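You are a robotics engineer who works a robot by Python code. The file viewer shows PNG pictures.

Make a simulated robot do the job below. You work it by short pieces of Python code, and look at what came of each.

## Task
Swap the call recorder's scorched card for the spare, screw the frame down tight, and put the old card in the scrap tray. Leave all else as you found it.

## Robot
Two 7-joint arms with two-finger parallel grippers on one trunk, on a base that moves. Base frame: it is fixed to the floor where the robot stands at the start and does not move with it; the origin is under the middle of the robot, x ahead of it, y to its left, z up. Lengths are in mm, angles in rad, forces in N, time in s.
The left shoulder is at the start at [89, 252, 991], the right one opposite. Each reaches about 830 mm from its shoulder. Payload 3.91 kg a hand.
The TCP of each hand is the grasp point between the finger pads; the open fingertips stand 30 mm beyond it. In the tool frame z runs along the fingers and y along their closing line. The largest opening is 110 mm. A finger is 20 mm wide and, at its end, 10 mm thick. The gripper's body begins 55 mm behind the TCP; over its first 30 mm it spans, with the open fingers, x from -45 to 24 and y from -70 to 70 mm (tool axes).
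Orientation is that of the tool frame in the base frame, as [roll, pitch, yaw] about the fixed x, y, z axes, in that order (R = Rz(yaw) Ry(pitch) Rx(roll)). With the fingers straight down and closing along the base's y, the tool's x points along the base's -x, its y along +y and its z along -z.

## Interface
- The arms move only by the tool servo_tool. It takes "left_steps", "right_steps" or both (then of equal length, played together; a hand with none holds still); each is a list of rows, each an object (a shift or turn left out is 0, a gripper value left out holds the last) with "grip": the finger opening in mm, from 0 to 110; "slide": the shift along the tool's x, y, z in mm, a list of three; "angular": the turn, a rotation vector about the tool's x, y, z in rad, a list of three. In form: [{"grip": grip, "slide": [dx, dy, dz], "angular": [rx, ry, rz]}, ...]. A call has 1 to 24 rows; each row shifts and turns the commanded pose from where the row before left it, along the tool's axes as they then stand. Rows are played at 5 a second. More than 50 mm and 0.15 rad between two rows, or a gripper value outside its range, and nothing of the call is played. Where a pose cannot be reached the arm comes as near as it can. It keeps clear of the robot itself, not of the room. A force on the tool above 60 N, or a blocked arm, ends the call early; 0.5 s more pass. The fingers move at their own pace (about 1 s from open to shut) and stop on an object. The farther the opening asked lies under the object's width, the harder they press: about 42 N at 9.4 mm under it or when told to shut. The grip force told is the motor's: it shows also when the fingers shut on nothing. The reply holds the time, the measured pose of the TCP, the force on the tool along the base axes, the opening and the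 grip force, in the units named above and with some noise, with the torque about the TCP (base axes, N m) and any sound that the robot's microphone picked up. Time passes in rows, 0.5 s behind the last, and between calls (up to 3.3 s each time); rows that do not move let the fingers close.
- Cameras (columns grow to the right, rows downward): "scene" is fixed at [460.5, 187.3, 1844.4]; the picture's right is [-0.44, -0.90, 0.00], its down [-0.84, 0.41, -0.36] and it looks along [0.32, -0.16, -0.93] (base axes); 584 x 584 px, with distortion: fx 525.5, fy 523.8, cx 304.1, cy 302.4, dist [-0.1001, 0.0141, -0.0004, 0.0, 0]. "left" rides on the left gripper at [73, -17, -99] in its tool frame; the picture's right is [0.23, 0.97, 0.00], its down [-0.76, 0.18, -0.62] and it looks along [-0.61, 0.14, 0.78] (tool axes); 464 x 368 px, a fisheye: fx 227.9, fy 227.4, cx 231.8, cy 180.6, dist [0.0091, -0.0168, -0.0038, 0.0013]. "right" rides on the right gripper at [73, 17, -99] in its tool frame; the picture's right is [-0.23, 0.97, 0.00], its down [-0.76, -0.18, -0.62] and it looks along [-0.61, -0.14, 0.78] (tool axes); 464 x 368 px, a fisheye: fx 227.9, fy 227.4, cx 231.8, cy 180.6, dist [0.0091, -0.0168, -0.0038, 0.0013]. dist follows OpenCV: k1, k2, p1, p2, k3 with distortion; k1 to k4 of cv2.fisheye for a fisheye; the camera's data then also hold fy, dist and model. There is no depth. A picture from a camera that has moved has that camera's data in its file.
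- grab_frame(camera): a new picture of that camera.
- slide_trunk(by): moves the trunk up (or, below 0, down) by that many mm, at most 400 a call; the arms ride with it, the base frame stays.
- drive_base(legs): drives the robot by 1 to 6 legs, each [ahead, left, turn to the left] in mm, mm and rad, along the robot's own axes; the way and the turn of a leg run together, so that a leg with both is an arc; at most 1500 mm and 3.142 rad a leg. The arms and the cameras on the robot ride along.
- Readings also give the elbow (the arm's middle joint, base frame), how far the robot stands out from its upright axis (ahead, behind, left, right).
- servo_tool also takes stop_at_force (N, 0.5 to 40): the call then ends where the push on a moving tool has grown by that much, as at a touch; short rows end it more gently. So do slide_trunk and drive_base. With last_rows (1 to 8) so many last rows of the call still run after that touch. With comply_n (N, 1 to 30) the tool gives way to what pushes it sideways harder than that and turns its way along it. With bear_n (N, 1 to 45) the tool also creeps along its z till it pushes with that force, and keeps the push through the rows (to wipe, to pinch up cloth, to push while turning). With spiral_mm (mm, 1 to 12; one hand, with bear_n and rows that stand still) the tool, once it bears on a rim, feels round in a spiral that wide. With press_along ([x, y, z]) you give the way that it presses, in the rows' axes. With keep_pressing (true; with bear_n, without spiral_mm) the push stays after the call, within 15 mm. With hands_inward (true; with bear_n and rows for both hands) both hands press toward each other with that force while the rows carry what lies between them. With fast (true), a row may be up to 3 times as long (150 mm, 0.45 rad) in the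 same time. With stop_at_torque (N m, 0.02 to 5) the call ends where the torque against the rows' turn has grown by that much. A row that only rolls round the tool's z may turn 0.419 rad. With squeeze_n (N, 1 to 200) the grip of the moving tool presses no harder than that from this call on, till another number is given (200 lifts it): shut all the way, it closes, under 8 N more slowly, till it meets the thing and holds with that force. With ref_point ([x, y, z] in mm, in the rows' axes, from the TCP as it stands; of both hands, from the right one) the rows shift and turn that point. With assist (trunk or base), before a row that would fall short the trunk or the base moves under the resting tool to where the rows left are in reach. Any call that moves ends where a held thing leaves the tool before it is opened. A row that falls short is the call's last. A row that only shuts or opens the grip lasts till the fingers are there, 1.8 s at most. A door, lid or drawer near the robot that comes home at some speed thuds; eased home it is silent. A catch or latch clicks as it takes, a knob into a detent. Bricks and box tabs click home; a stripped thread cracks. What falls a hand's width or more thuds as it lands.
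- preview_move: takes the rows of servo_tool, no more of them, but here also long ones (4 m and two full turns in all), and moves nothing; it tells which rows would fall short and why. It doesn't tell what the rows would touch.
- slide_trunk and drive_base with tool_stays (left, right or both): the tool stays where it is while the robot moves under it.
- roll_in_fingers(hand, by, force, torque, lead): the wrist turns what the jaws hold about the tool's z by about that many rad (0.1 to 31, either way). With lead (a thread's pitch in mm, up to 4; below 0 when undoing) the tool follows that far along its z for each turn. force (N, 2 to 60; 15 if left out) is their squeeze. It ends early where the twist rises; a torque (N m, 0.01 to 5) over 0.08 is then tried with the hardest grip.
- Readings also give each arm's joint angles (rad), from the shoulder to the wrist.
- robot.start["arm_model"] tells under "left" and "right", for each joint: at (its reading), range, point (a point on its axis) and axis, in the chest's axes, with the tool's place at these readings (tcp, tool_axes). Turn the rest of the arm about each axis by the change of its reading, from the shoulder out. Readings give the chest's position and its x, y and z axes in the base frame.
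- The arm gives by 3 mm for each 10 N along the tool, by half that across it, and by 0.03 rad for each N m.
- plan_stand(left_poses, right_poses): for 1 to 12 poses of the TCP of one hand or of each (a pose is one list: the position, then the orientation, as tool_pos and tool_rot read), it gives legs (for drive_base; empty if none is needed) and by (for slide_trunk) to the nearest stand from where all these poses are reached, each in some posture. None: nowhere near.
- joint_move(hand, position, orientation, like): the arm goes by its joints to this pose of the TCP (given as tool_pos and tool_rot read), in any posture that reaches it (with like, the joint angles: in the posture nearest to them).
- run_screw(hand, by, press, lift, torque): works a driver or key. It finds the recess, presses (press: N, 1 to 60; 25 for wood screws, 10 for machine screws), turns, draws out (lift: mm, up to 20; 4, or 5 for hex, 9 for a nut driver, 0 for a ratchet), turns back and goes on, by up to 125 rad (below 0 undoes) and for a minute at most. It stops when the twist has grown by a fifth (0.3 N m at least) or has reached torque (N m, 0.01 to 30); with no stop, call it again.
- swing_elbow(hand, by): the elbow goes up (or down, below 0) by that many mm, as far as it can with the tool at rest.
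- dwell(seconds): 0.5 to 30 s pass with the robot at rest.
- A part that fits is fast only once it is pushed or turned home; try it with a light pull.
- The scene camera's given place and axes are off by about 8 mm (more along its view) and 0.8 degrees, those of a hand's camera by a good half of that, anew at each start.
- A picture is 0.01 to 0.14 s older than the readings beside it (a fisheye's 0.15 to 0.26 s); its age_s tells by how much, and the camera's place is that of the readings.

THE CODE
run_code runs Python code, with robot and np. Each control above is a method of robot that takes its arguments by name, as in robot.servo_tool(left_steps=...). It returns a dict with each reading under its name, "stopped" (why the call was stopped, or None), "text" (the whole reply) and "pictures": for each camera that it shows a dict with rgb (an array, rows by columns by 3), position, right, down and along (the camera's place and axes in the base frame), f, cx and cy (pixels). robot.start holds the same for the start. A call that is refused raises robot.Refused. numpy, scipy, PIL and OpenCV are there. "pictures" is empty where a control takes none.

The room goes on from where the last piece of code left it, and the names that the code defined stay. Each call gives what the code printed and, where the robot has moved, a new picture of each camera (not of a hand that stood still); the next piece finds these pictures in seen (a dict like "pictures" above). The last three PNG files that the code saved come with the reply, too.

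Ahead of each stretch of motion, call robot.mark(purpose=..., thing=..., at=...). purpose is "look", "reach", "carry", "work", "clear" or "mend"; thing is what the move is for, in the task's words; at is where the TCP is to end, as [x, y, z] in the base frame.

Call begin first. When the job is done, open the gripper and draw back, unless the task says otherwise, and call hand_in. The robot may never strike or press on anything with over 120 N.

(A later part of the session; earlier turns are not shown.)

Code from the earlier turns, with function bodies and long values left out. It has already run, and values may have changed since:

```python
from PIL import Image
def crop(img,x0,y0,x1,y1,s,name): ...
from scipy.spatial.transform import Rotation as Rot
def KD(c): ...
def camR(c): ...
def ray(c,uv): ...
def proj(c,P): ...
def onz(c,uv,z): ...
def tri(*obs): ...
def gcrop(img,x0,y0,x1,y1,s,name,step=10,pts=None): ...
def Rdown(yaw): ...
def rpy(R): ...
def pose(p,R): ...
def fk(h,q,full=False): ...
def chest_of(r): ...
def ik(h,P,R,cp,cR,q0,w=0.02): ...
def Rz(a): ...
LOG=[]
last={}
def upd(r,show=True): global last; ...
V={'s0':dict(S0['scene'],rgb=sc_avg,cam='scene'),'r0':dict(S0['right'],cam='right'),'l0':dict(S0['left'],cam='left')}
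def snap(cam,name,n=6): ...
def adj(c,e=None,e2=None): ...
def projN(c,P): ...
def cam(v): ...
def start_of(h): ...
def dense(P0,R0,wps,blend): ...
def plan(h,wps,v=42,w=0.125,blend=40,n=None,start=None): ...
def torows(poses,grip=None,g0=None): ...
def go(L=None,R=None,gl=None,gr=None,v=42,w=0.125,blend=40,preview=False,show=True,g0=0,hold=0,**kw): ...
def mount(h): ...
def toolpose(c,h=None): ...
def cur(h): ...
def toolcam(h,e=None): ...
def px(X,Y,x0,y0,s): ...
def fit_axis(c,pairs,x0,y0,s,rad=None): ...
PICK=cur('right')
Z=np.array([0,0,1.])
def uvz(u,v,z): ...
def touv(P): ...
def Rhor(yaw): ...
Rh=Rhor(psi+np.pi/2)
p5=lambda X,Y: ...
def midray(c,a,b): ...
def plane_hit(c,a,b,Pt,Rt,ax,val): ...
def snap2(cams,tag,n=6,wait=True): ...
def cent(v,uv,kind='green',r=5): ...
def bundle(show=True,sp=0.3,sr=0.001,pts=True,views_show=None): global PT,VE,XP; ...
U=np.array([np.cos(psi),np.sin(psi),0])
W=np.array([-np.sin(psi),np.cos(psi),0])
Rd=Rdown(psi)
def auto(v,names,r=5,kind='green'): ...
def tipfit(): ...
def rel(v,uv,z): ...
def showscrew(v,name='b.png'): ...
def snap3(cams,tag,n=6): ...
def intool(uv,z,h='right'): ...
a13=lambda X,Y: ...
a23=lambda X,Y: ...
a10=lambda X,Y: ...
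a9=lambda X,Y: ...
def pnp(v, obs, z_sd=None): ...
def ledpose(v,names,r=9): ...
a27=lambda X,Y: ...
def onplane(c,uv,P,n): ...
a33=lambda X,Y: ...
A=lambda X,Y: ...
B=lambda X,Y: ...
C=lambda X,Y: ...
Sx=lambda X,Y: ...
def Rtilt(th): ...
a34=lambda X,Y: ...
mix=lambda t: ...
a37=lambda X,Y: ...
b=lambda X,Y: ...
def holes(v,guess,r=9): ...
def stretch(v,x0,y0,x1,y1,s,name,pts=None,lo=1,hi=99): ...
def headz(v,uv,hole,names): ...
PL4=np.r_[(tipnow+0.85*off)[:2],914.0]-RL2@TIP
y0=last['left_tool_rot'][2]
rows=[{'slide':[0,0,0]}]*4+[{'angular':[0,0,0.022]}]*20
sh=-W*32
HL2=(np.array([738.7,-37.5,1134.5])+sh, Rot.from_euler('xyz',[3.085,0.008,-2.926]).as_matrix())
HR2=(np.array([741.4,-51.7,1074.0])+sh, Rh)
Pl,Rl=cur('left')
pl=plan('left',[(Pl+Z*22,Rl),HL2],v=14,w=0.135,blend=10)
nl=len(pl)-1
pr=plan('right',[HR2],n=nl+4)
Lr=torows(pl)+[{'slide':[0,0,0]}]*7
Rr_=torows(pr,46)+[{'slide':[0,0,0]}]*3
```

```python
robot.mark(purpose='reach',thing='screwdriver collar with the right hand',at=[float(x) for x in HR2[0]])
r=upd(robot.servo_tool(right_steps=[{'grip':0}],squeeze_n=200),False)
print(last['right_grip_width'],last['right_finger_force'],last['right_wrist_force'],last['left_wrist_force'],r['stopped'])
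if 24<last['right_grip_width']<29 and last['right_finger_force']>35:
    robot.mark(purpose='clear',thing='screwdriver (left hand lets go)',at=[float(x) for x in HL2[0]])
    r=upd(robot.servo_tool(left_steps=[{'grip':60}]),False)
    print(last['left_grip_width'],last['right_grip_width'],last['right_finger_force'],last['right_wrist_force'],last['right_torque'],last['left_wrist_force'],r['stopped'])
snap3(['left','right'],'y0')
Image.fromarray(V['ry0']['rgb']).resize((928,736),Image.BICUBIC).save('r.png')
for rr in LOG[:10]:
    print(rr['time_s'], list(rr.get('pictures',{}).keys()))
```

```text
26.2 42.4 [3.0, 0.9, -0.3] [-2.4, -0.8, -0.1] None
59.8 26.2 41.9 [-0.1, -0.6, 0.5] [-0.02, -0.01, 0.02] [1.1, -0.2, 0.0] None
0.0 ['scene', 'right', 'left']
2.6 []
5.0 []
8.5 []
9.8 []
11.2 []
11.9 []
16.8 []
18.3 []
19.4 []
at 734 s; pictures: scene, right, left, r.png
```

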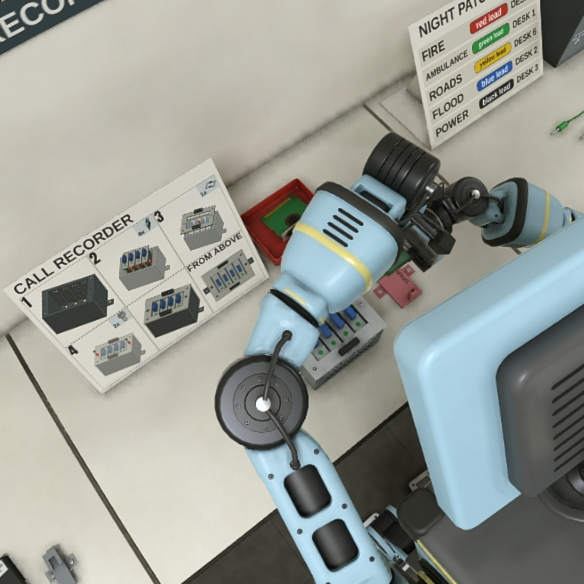

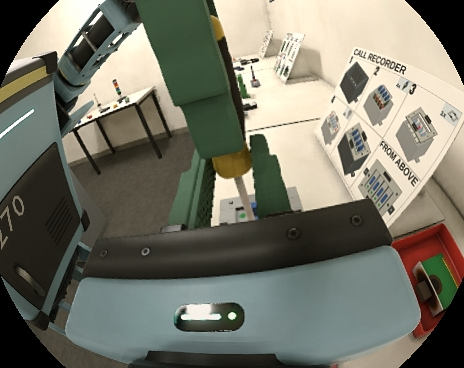

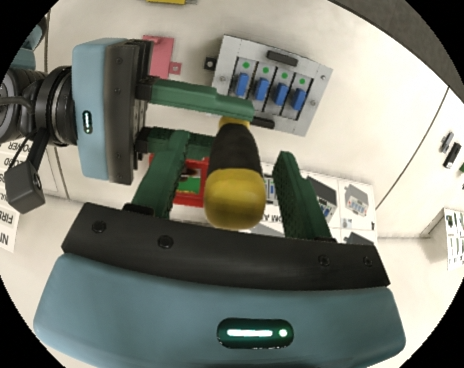

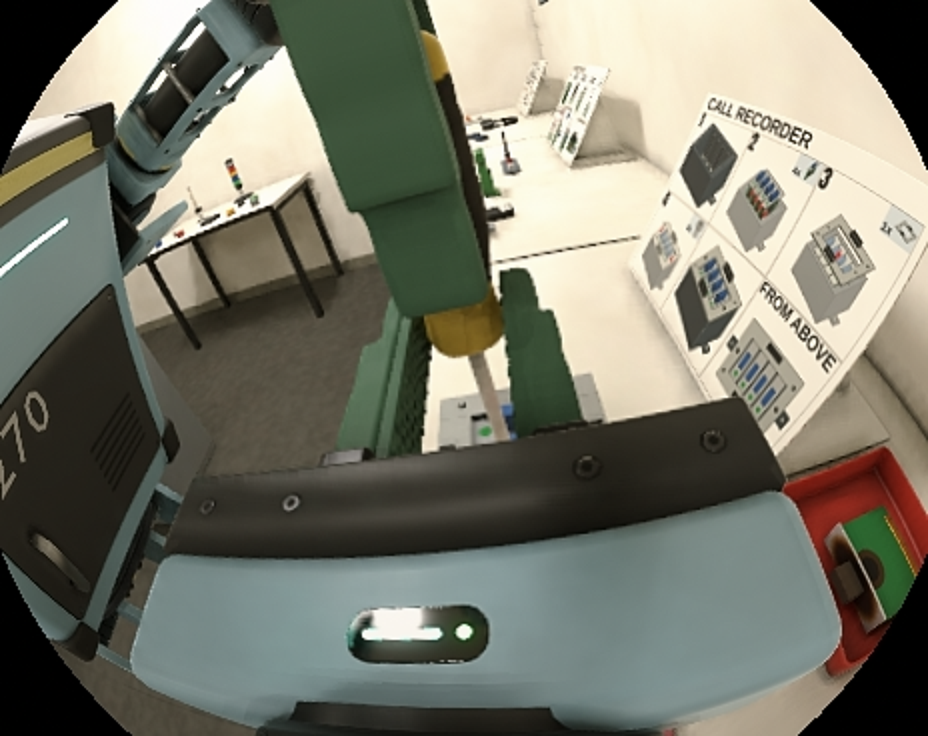

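```python
Pl,Rl=cur('left')
LP=uvz(400,270,1230)
Lw=[(Pl-Rl[:,2]*105,Rl),(LP,Rd)]
RP=Rdown(0.19)
Rw=[(PICK[0]+Z*175-U*25,RP),(PICK[0]+Z*48,RP)]
go(L=Lw,preview=True)
go(R=Rw+[(PICK[0],RP)],preview=True)
pl=plan('left',Lw,v=36,blend=25); pr=plan('right',Rw,v=40)
print(len(pl)-1,len(pr)-1)
for i,(P,R_) in enumerate(pr):
    tip=P+R_@np.array([-112,0,23]); butt=P+R_@np.array([100,0,12])
    j=min(i+3,len(pl)-1)
    print(i,np.round(P),'tip',np.round(touv(tip)),'butt',np.round(touv(butt)),'Ltcp',np.round(touv(pl[j][0])))
```

```text
13 rows; every row is in reach
22 rows; every row is in reach
14 21
0 [ 748.  -83. 1075.] tip [478. -57. 963.] butt [ 477.  -69. 1175.] Ltcp [ 478.  -69. 1213.]
1 [ 752.  -89. 1073.] tip [484. -67. 961.] butt [ 477.  -73. 1173.] Ltcp [ 473.  -51. 1239.]
2 [ 761. -102. 1070.] tip [495. -88. 957.] butt [ 477.  -82. 1168.] Ltcp [ 465.  -16. 1238.]
3 [ 773. -118. 1066.] tip [ 510. -113.  953.] butt [ 476.  -93. 1161.] Ltcp [ 457.   19. 1237.]
4 [ 784. -133. 1061.] tip [ 526. -138.  949.] butt [ 475. -106. 1153.] Ltcp [ 449.   54. 1236.]
5 [ 795. -149. 1057.] tip [ 542. -162.  947.] butt [ 475. -119. 1144.] Ltcp [ 441.   88. 1235.]
6 [ 807. -165. 1053.] tip [ 558. -185.  946.] butt [ 474. -134. 1134.] Ltcp [ 433.  123. 1234.]
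7 [ 818. -180. 1049.] tip [ 575. -207.  946.] butt [ 473. -149. 1124.] Ltcp [ 425.  158. 1233.]
8 [ 830. -196. 1044.] tip [ 591. -228.  947.] butt [ 473. -166. 1112.] Ltcp [ 417.  193. 1232.]
9 [ 841. -212. 1040.] tip [ 607. -249.  949.] butt [ 473. -184. 1100.] Ltcp [ 410.  228. 1231.]
10 [ 853. -228. 1036.] tip [ 623. -268.  951.] butt [ 474. -203. 1088.] Ltcp [ 403.  256. 1230.]
11 [ 864. -243. 1032.] tip [ 638. -286.  954.] butt [ 476. -222. 1075.] Ltcp [ 400.  270. 1230.]
12 [ 875. -259. 1027.] tip [ 653. -303.  958.] butt [ 478. -243. 1062.] Ltcp [ 400.  270. 1230.]
13 [ 887. -275. 1023.] tip [ 667. -320.  962.] butt [ 481. -265. 1049.] Ltcp [ 400.  270. 1230.]
14 [ 898. -291. 1019.] tip [ 680. -335.  966.] butt [ 486. -288. 1036.] Ltcp [ 400.  270. 1230.]
15 [ 910. -306. 1015.] tip [ 693. -349.  970.] butt [ 491. -312. 1023.] Ltcp [ 400.  270. 1230.]
16 [ 921. -322. 1010.] tip [ 705. -362.  974.] butt [ 497. -337. 1010.] Ltcp [ 400.  270. 1230.]
17 [ 934. -337.  997.] tip [ 717. -374.  970.] butt [ 506. -362.  990.] Ltcp [ 400.  270. 1230.]
18 [ 947. -345.  963.] tip [ 729. -381.  940.] butt [ 517. -376.  951.] Ltcp [ 400.  270. 1230.]
19 [ 954. -343.  924.] tip [ 737. -381.  901.] butt [ 525. -376.  912.] Ltcp [ 400.  270. 1230.]
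20 [ 960. -342.  892.] tip [ 743. -381.  869.] butt [ 531. -376.  880.] Ltcp [ 400.  270. 1230.]
21 [ 963. -341.  877.] tip [ 746. -381.  854.] butt [ 534. -376.  865.] Ltcp [ 400.  270. 1230.]
at 734 s; pictures: scene
```

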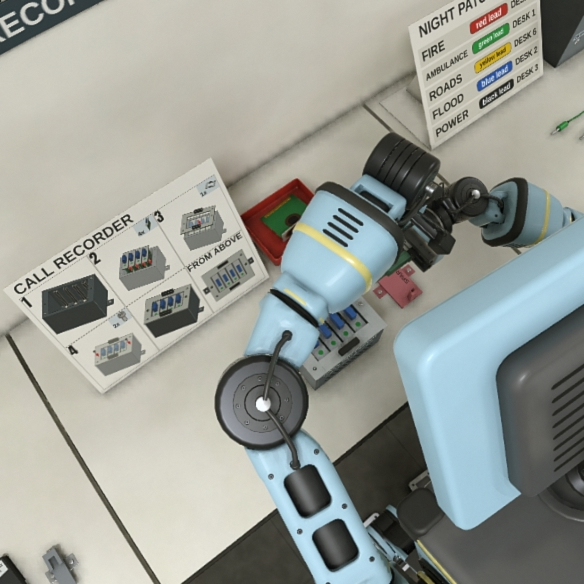

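```python
robot.mark(purpose='carry',thing='screwdriver back to its place on the table',at=[float(x) for x in PICK[0]])
pr=plan('right',Rw,n=20); pl=plan('left',Lw,v=36,blend=25)
z0={'slide':[0,0,0]}
Rrows=[z0]*4+torows(pr)
Lrows=torows(pl); Lrows+= [z0]*(len(Rrows)-len(Lrows))
print(max(np.linalg.norm(x['slide']) for x in Rrows), max(np.linalg.norm(x.get('angular',[0,0,0])) for x in Rrows))
r=upd(robot.servo_tool(left_steps=Lrows,right_steps=Rrows))
snap3(['right','scene'],'y1')
Image.fromarray(V['ry1']['rgb']).resize((928,736),Image.BICUBIC).save('r.png')
```

```text
43.741054512913074 0.13020646457409418
time_s: 739.7
left_tool_pos: [597.2, 243.9, 1229.8]
left_tool_rot: [3.141, 0.003, -2.925]
left_wrist_force: [0.5, -0.1, 0.2]
left_torque: [0.03, 0.0, 0.01]
left_grip_width: 59.8
left_finger_force: 0.0
left_joint angles: [2.571, 0.937, -1.478, 1.885, -1.042, 1.97, -2.056]
left_elbow: [398.6, 439.2, 1285.4]
right_tool_pos: [964.7, -339.6, 877.5]
right_tool_rot: [-3.137, -0.003, -2.948]
right_wrist_force: [0.2, 0.2, 0.2]
right_torque: [-0.01, 0.01, 0.04]
right_grip_width: 26.2
right_finger_force: 41.7
right_joint angles: [1.744, 0.644, -1.377, 0.93, -1.761, 1.491, -2.854]
right_elbow: [680.7, -454.2, 1098.7]
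left joints allow a turn about the tool's z of: [0.873, -5.061]
right joints allow a turn about the tool's z of: [5.934, 0.0]
trunk travel left (down, up): [-424.0, 90.0]
robot x, y, heading: [263.8, -105.2, 0.206]
stands out: [682.0, 280.0, 572.0, 496.0]
chest position: [303.7, -94.7, 1170.7]
chest axes: [[0.8928, 0.186, -0.4102], [-0.204, 0.979, 0.0], [0.4016, 0.0837, 0.912]]
at 740 s; pictures: scene, right, left, r.png
```

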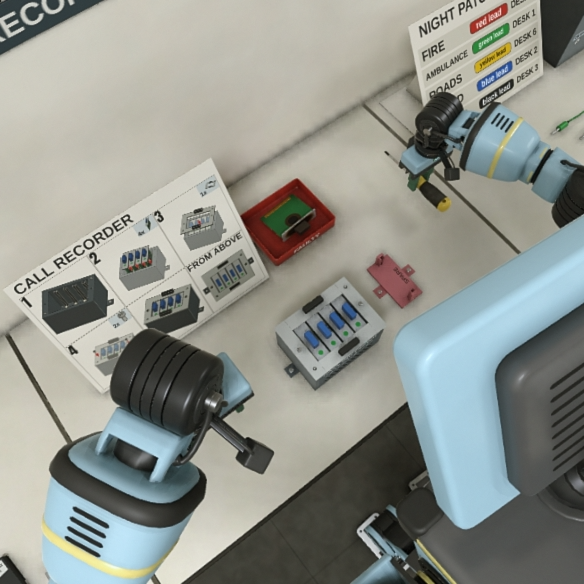

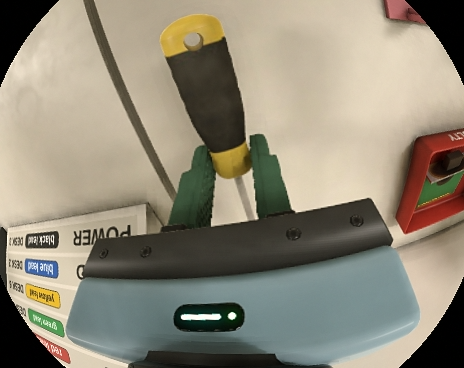

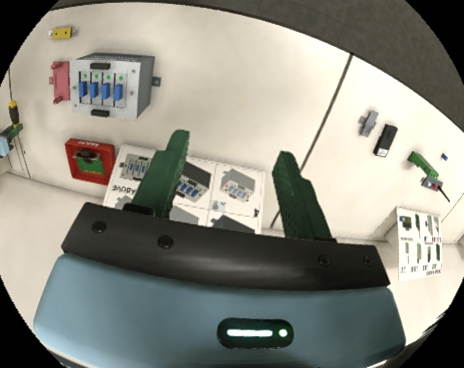

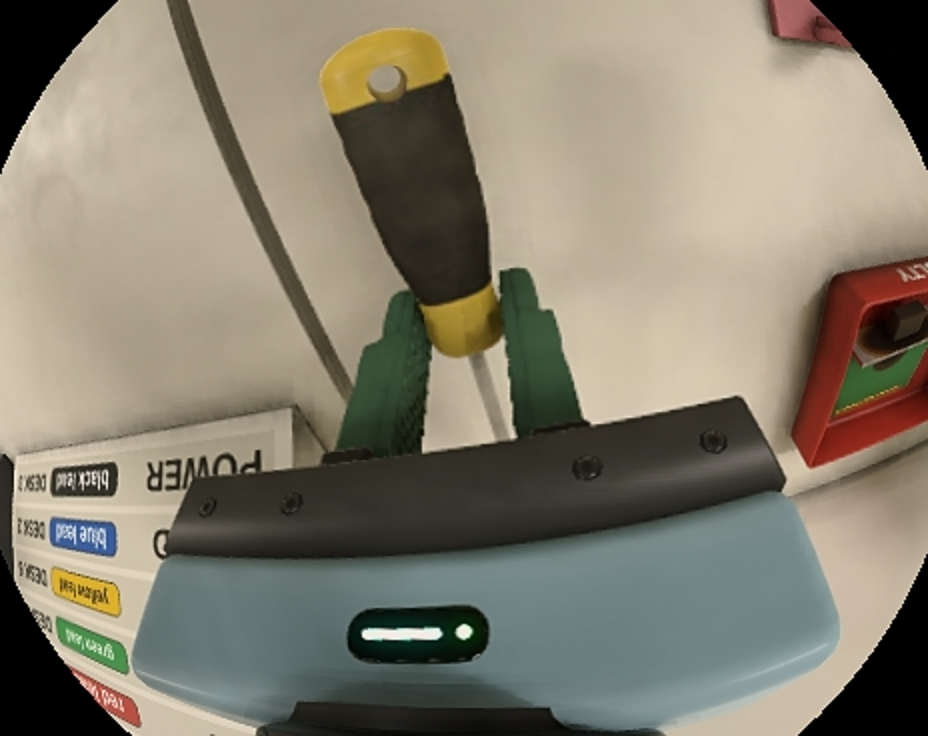

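```python
Pr,Rr=cur('right')
dxy=np.r_[PICK[0][:2]-Pr[:2],0]
steps=[dxy/8-Z*4.9]*8+[-Z*2.0]*2+[-Z*1.3]*8
rows=[{'slide':[float(x) for x in Rr.T@s]} for s in steps]
r=upd(robot.servo_tool(right_steps=rows,stop_at_force=3))
snap3(['right'],'y2')
Image.fromarray(V['ry2']['rgb']).resize((928,736),Image.BICUBIC).save('r.png')
```

```text
time_s: 743.0
left_tool_pos: [597.1, 243.9, 1229.6]
left_tool_rot: [3.141, 0.003, -2.925]
left_wrist_force: [-1.0, 0.4, 0.4]
left_torque: [0.01, 0.0, 0.06]
left_grip_width: 59.8
left_finger_force: 0.0
left_joint angles: [2.571, 0.937, -1.478, 1.885, -1.042, 1.97, -2.056]
left_elbow: [397.2, 441.6, 1284.0]
right_tool_pos: [964.3, -341.7, 832.2]
right_tool_rot: [-3.137, -0.004, -2.95]
right_wrist_force: [0.1, 1.0, -0.3]
right_torque: [0.01, 0.02, 0.0]
right_grip_width: 26.2
right_finger_force: 42.5
right_joint angles: [1.681, 0.611, -1.386, 0.859, -1.77, 1.41, -2.889]
right_elbow: [680.1, -446.2, 1078.0]
right joints allow a turn about the tool's z of: [5.934, 0.0]
trunk travel left (down, up): [-424.0, 90.0]
robot x, y, heading: [263.8, -105.2, 0.206]
stands out: [680.0, 281.0, 572.0, 486.0]
chest position: [303.6, -94.8, 1170.6]
chest axes: [[0.8928, 0.1861, -0.4102], [-0.204, 0.979, 0.0], [0.4016, 0.0837, 0.912]]
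stopped in row 14 (right hand): the force on the tool changed by as much as was asked; the commanded pose now lies on the row's line, as far along as the tool got
at 743 s; pictures: scene, right, r.png
```

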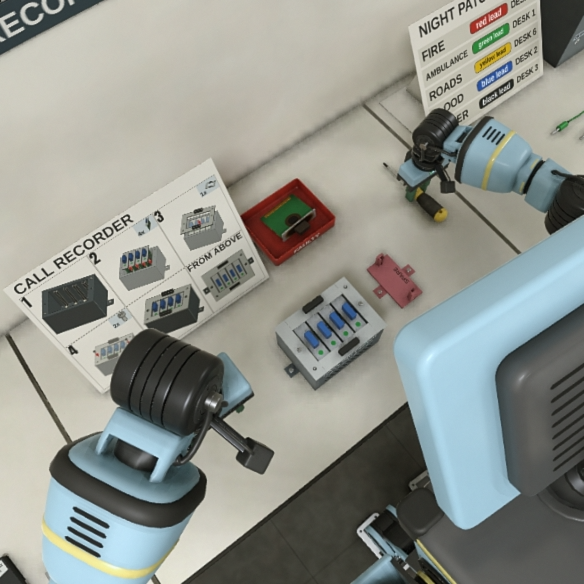

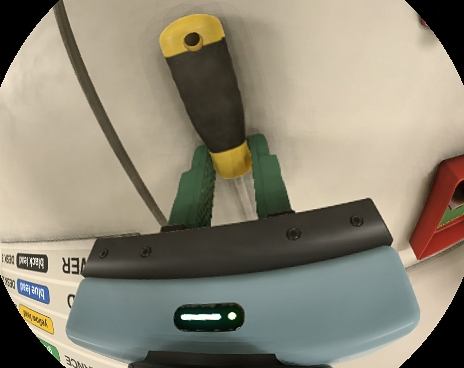

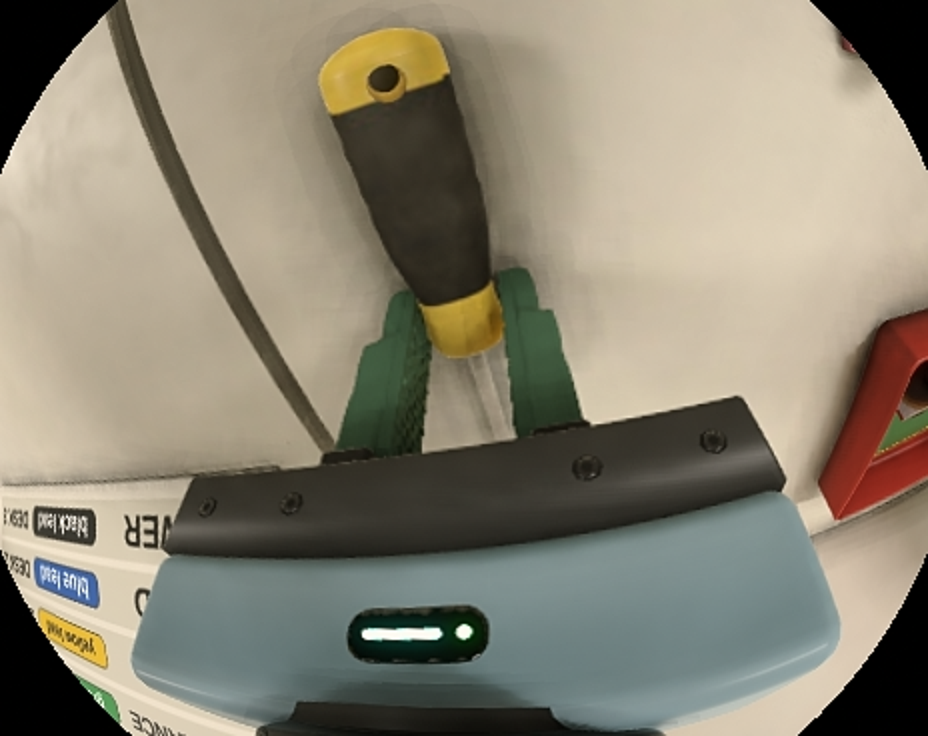

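```python
Pr,Rr=cur('right')
RPARK=uvz(470,-330,1060)
robot.mark(purpose='clear',thing='screwdriver',at=[float(x) for x in RPARK])
r=upd(robot.servo_tool(right_steps=[{'grip':48}]),False)
print(last['right_grip_width'],last['right_wrist_force'],[l for l in r['text'].split('\n') if l.split(':')[0] not in robot.start])
snap3(['right'],'y3')
Image.fromarray(V['ry3']['rgb']).resize((928,736),Image.BICUBIC).save('r.png')
go(R=[(Pr+Z*90,Rr),(RPARK,Rdown(0.0))],preview=True)
```

```text
48.4 [-0.2, 0.0, 0.2] ['left_mean force: [-0.01, 0.15, 0.03]', 'right_mean force: [-0.14, 0.17, -0.12]', "right joints allow a turn about the tool's z of: [5.934, 0.0]"]
9 rows; every row is in reach
at 744 s; pictures: scene, right, r.png
```

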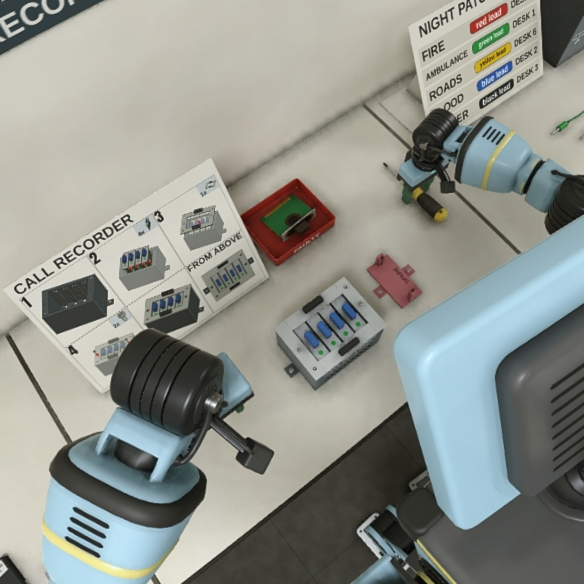

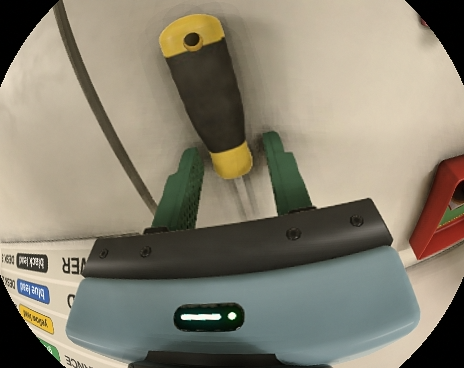

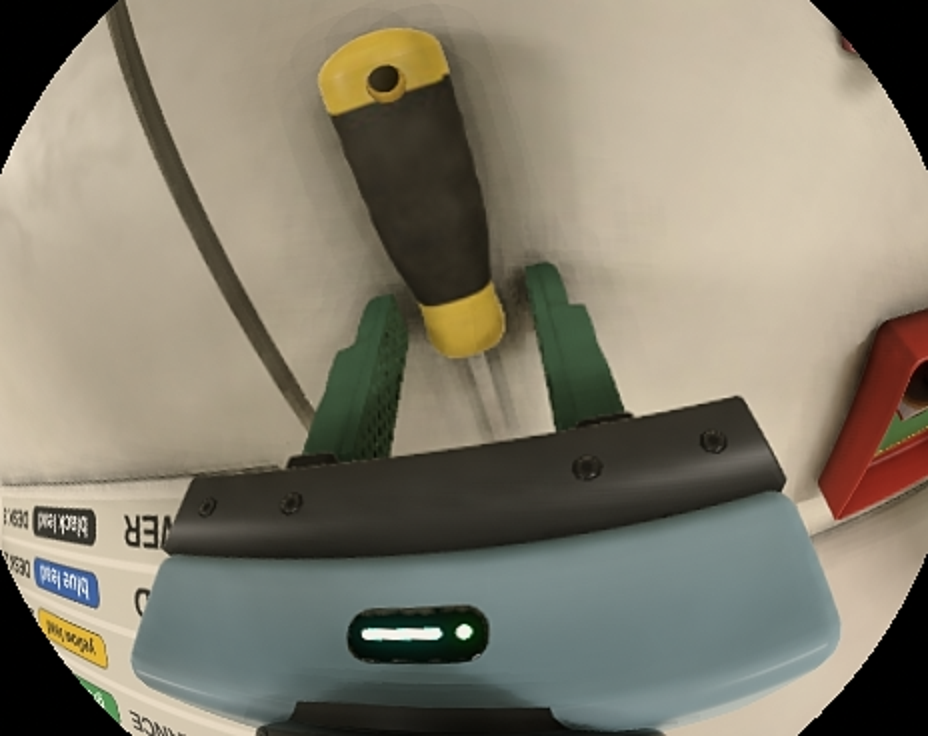

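```python
r=go(R=[(Pr+Z*90,Rr),(RPARK,Rdown(0.0))],v=26,blend=35,hold=3)
snap3(['right','scene','left'],'y4')
s0=robot.start['pictures']['scene']['rgb']; s1=V['sy4']['rgb']
Image.fromarray(np.hstack([s0,s1])).resize((1752,876),Image.BICUBIC).save('cmp.png')
a=np.hstack([s0[140:410,230:480],s1[140:410,230:480]])
Image.fromarray(a).resize((1750,945),Image.BICUBIC).save('cmp2.png')
Image.fromarray(V['ry4']['rgb']).resize((1160,920),Image.BICUBIC).save('r.png')
```

```text
right n 17 pos [ 791.47 -327.01 1059.85] err [-1.36  1.64 -0.15] rot err mrad [2.63 0.09 2.64] F [-0.3, 0.7, -0.2] T [0.01, -0.01, -0.02] grip 48.4 0.1 q [1.922, 1.044, -1.211, 1.876, -1.513, 1.862, -2.107]
stopped: None | t 747.0 | extra: ['left_mean force: [0.07, 0.08, -0.09]', 'right_mean force: [0.05, -0.28, 0.1]', "right joints allow a turn about the tool's z of: [5.061, -0.873]"]
at 747 s; pictures: scene, right, cmp.png, cmp2.png, r.png
```

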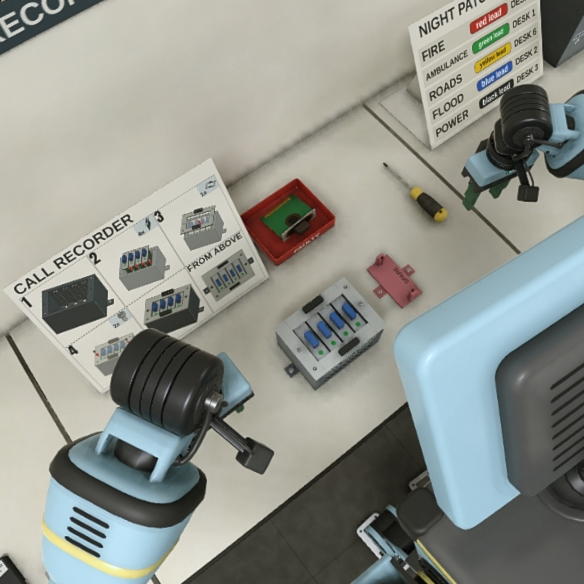

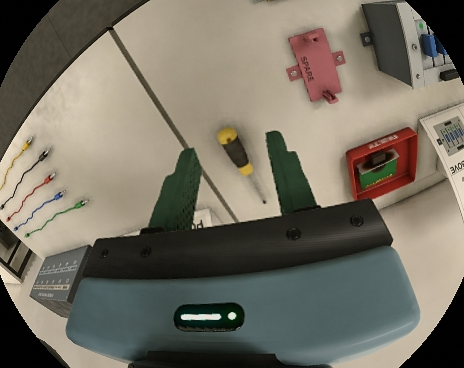

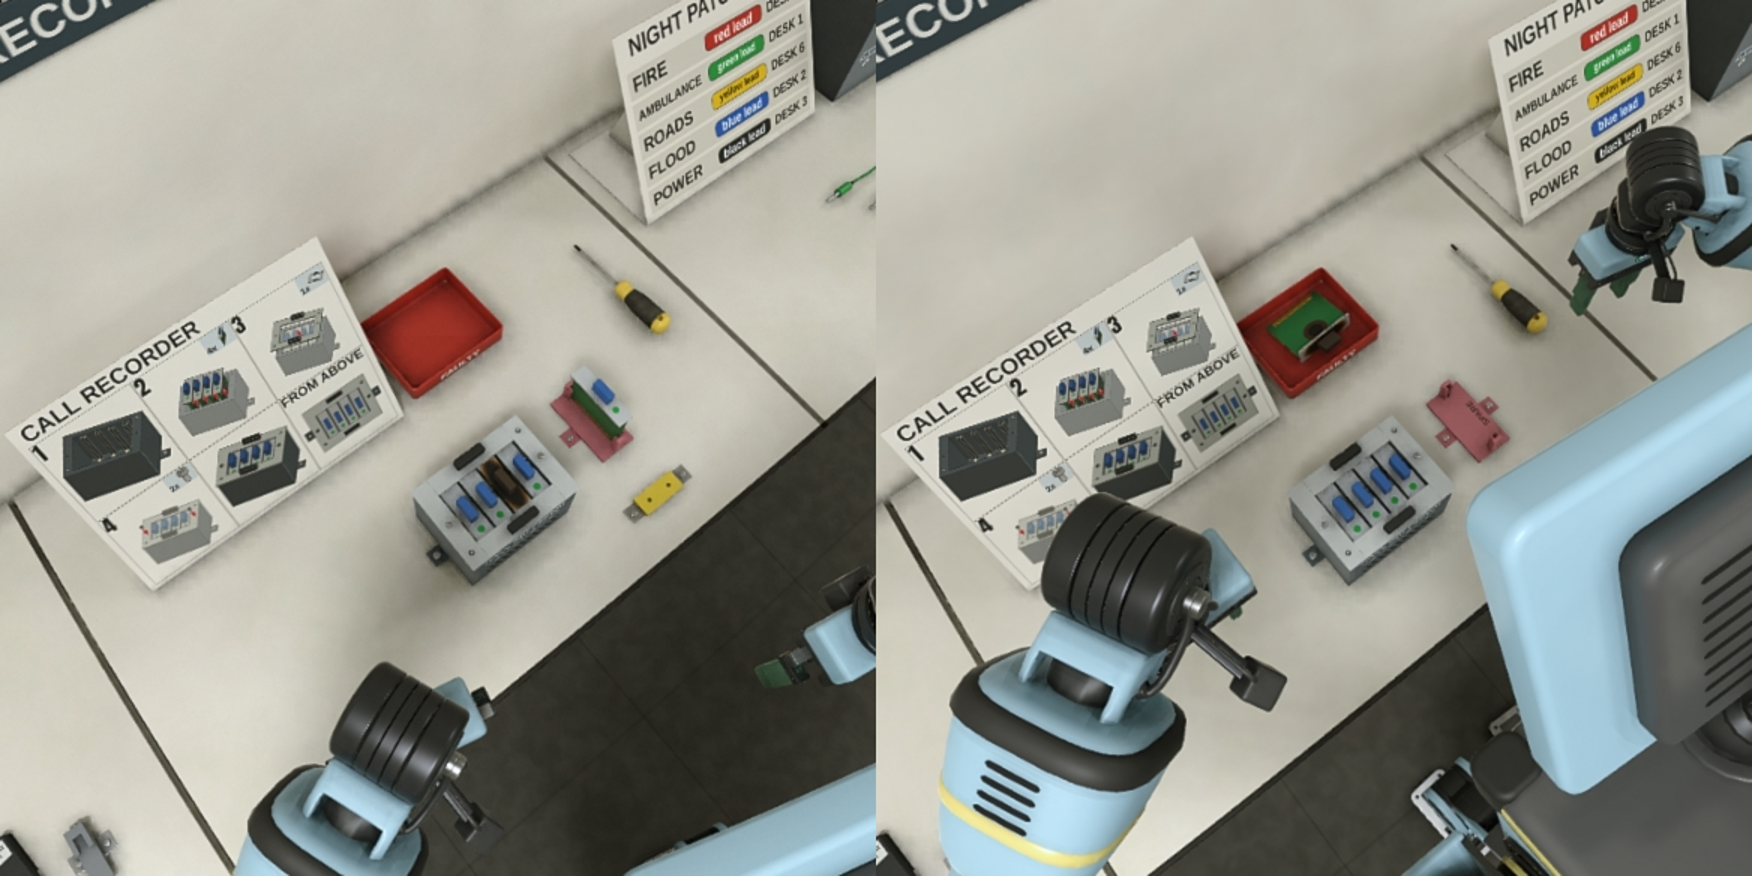

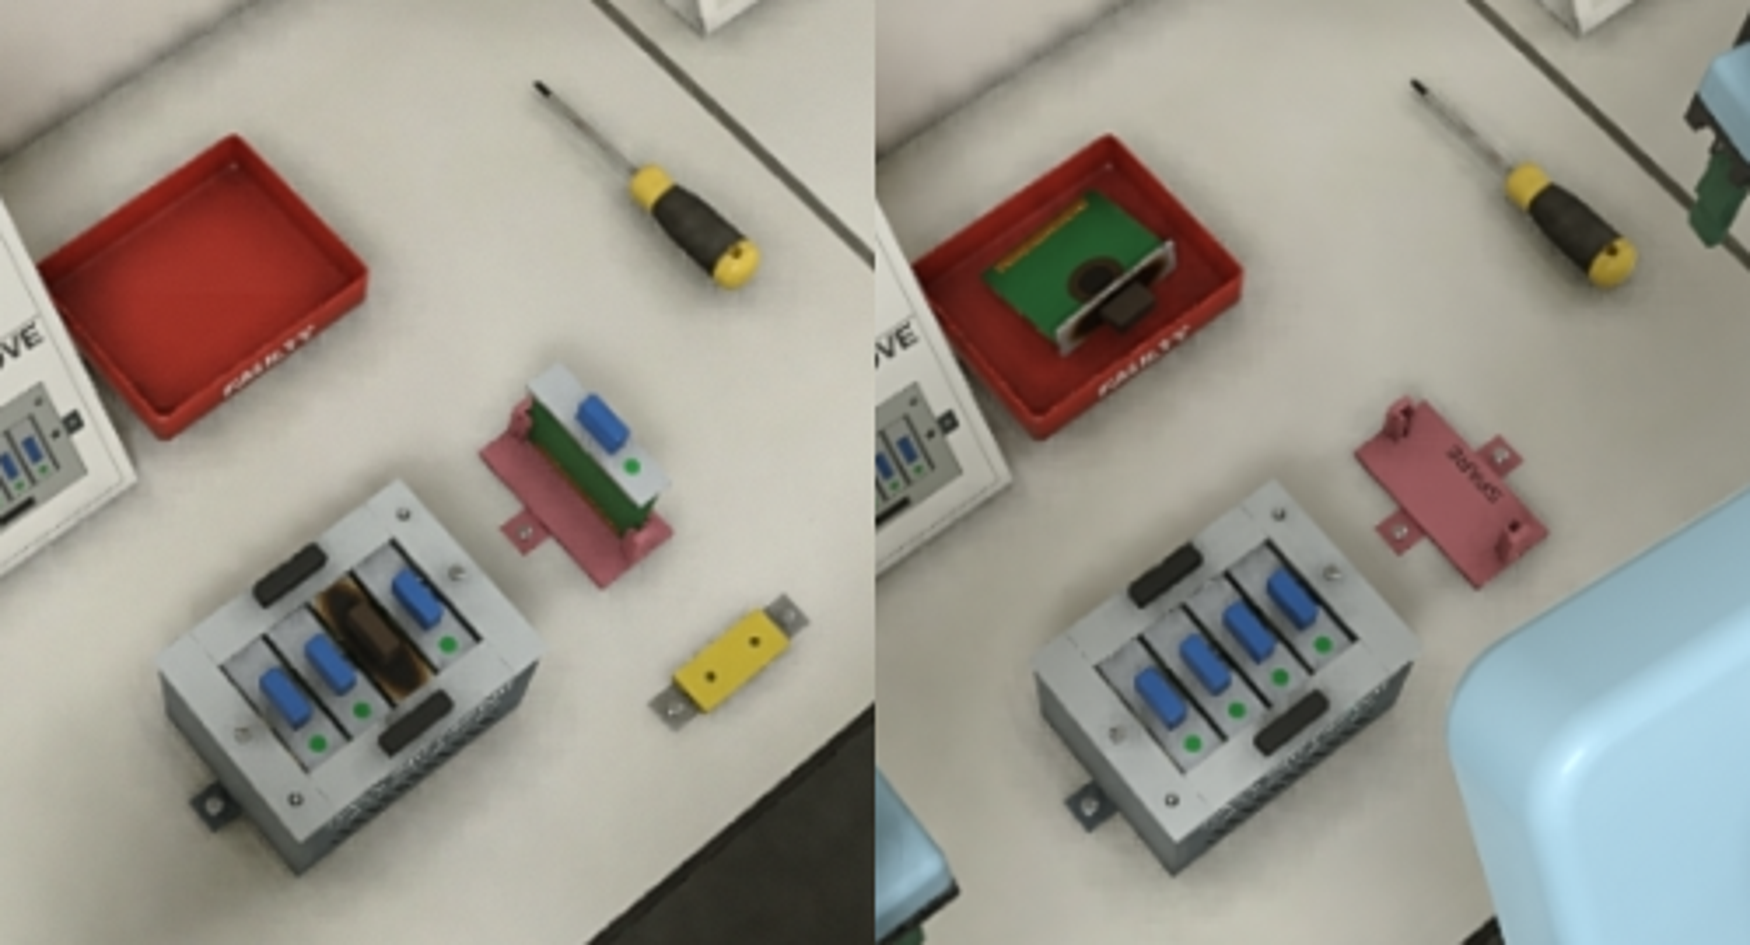

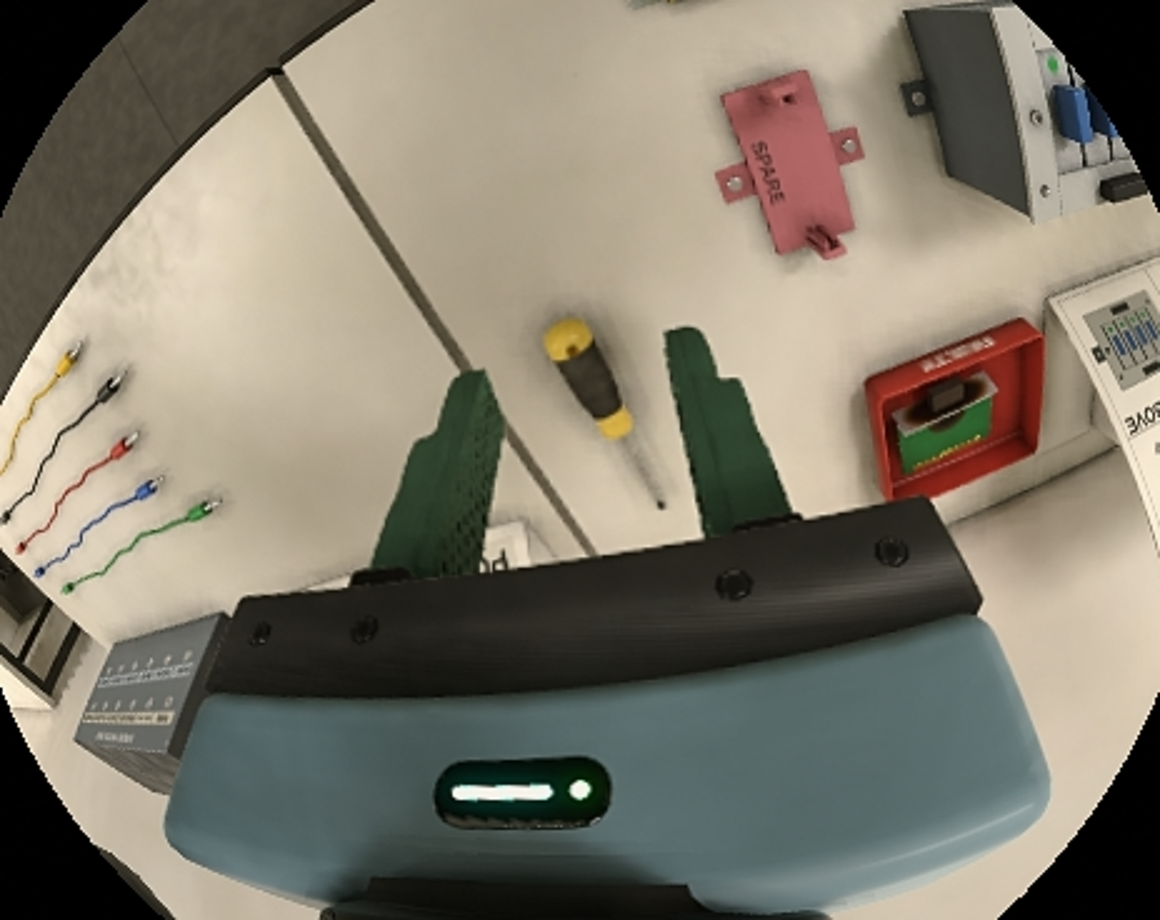

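Request:
hand_in()

```text
Handed in.
```

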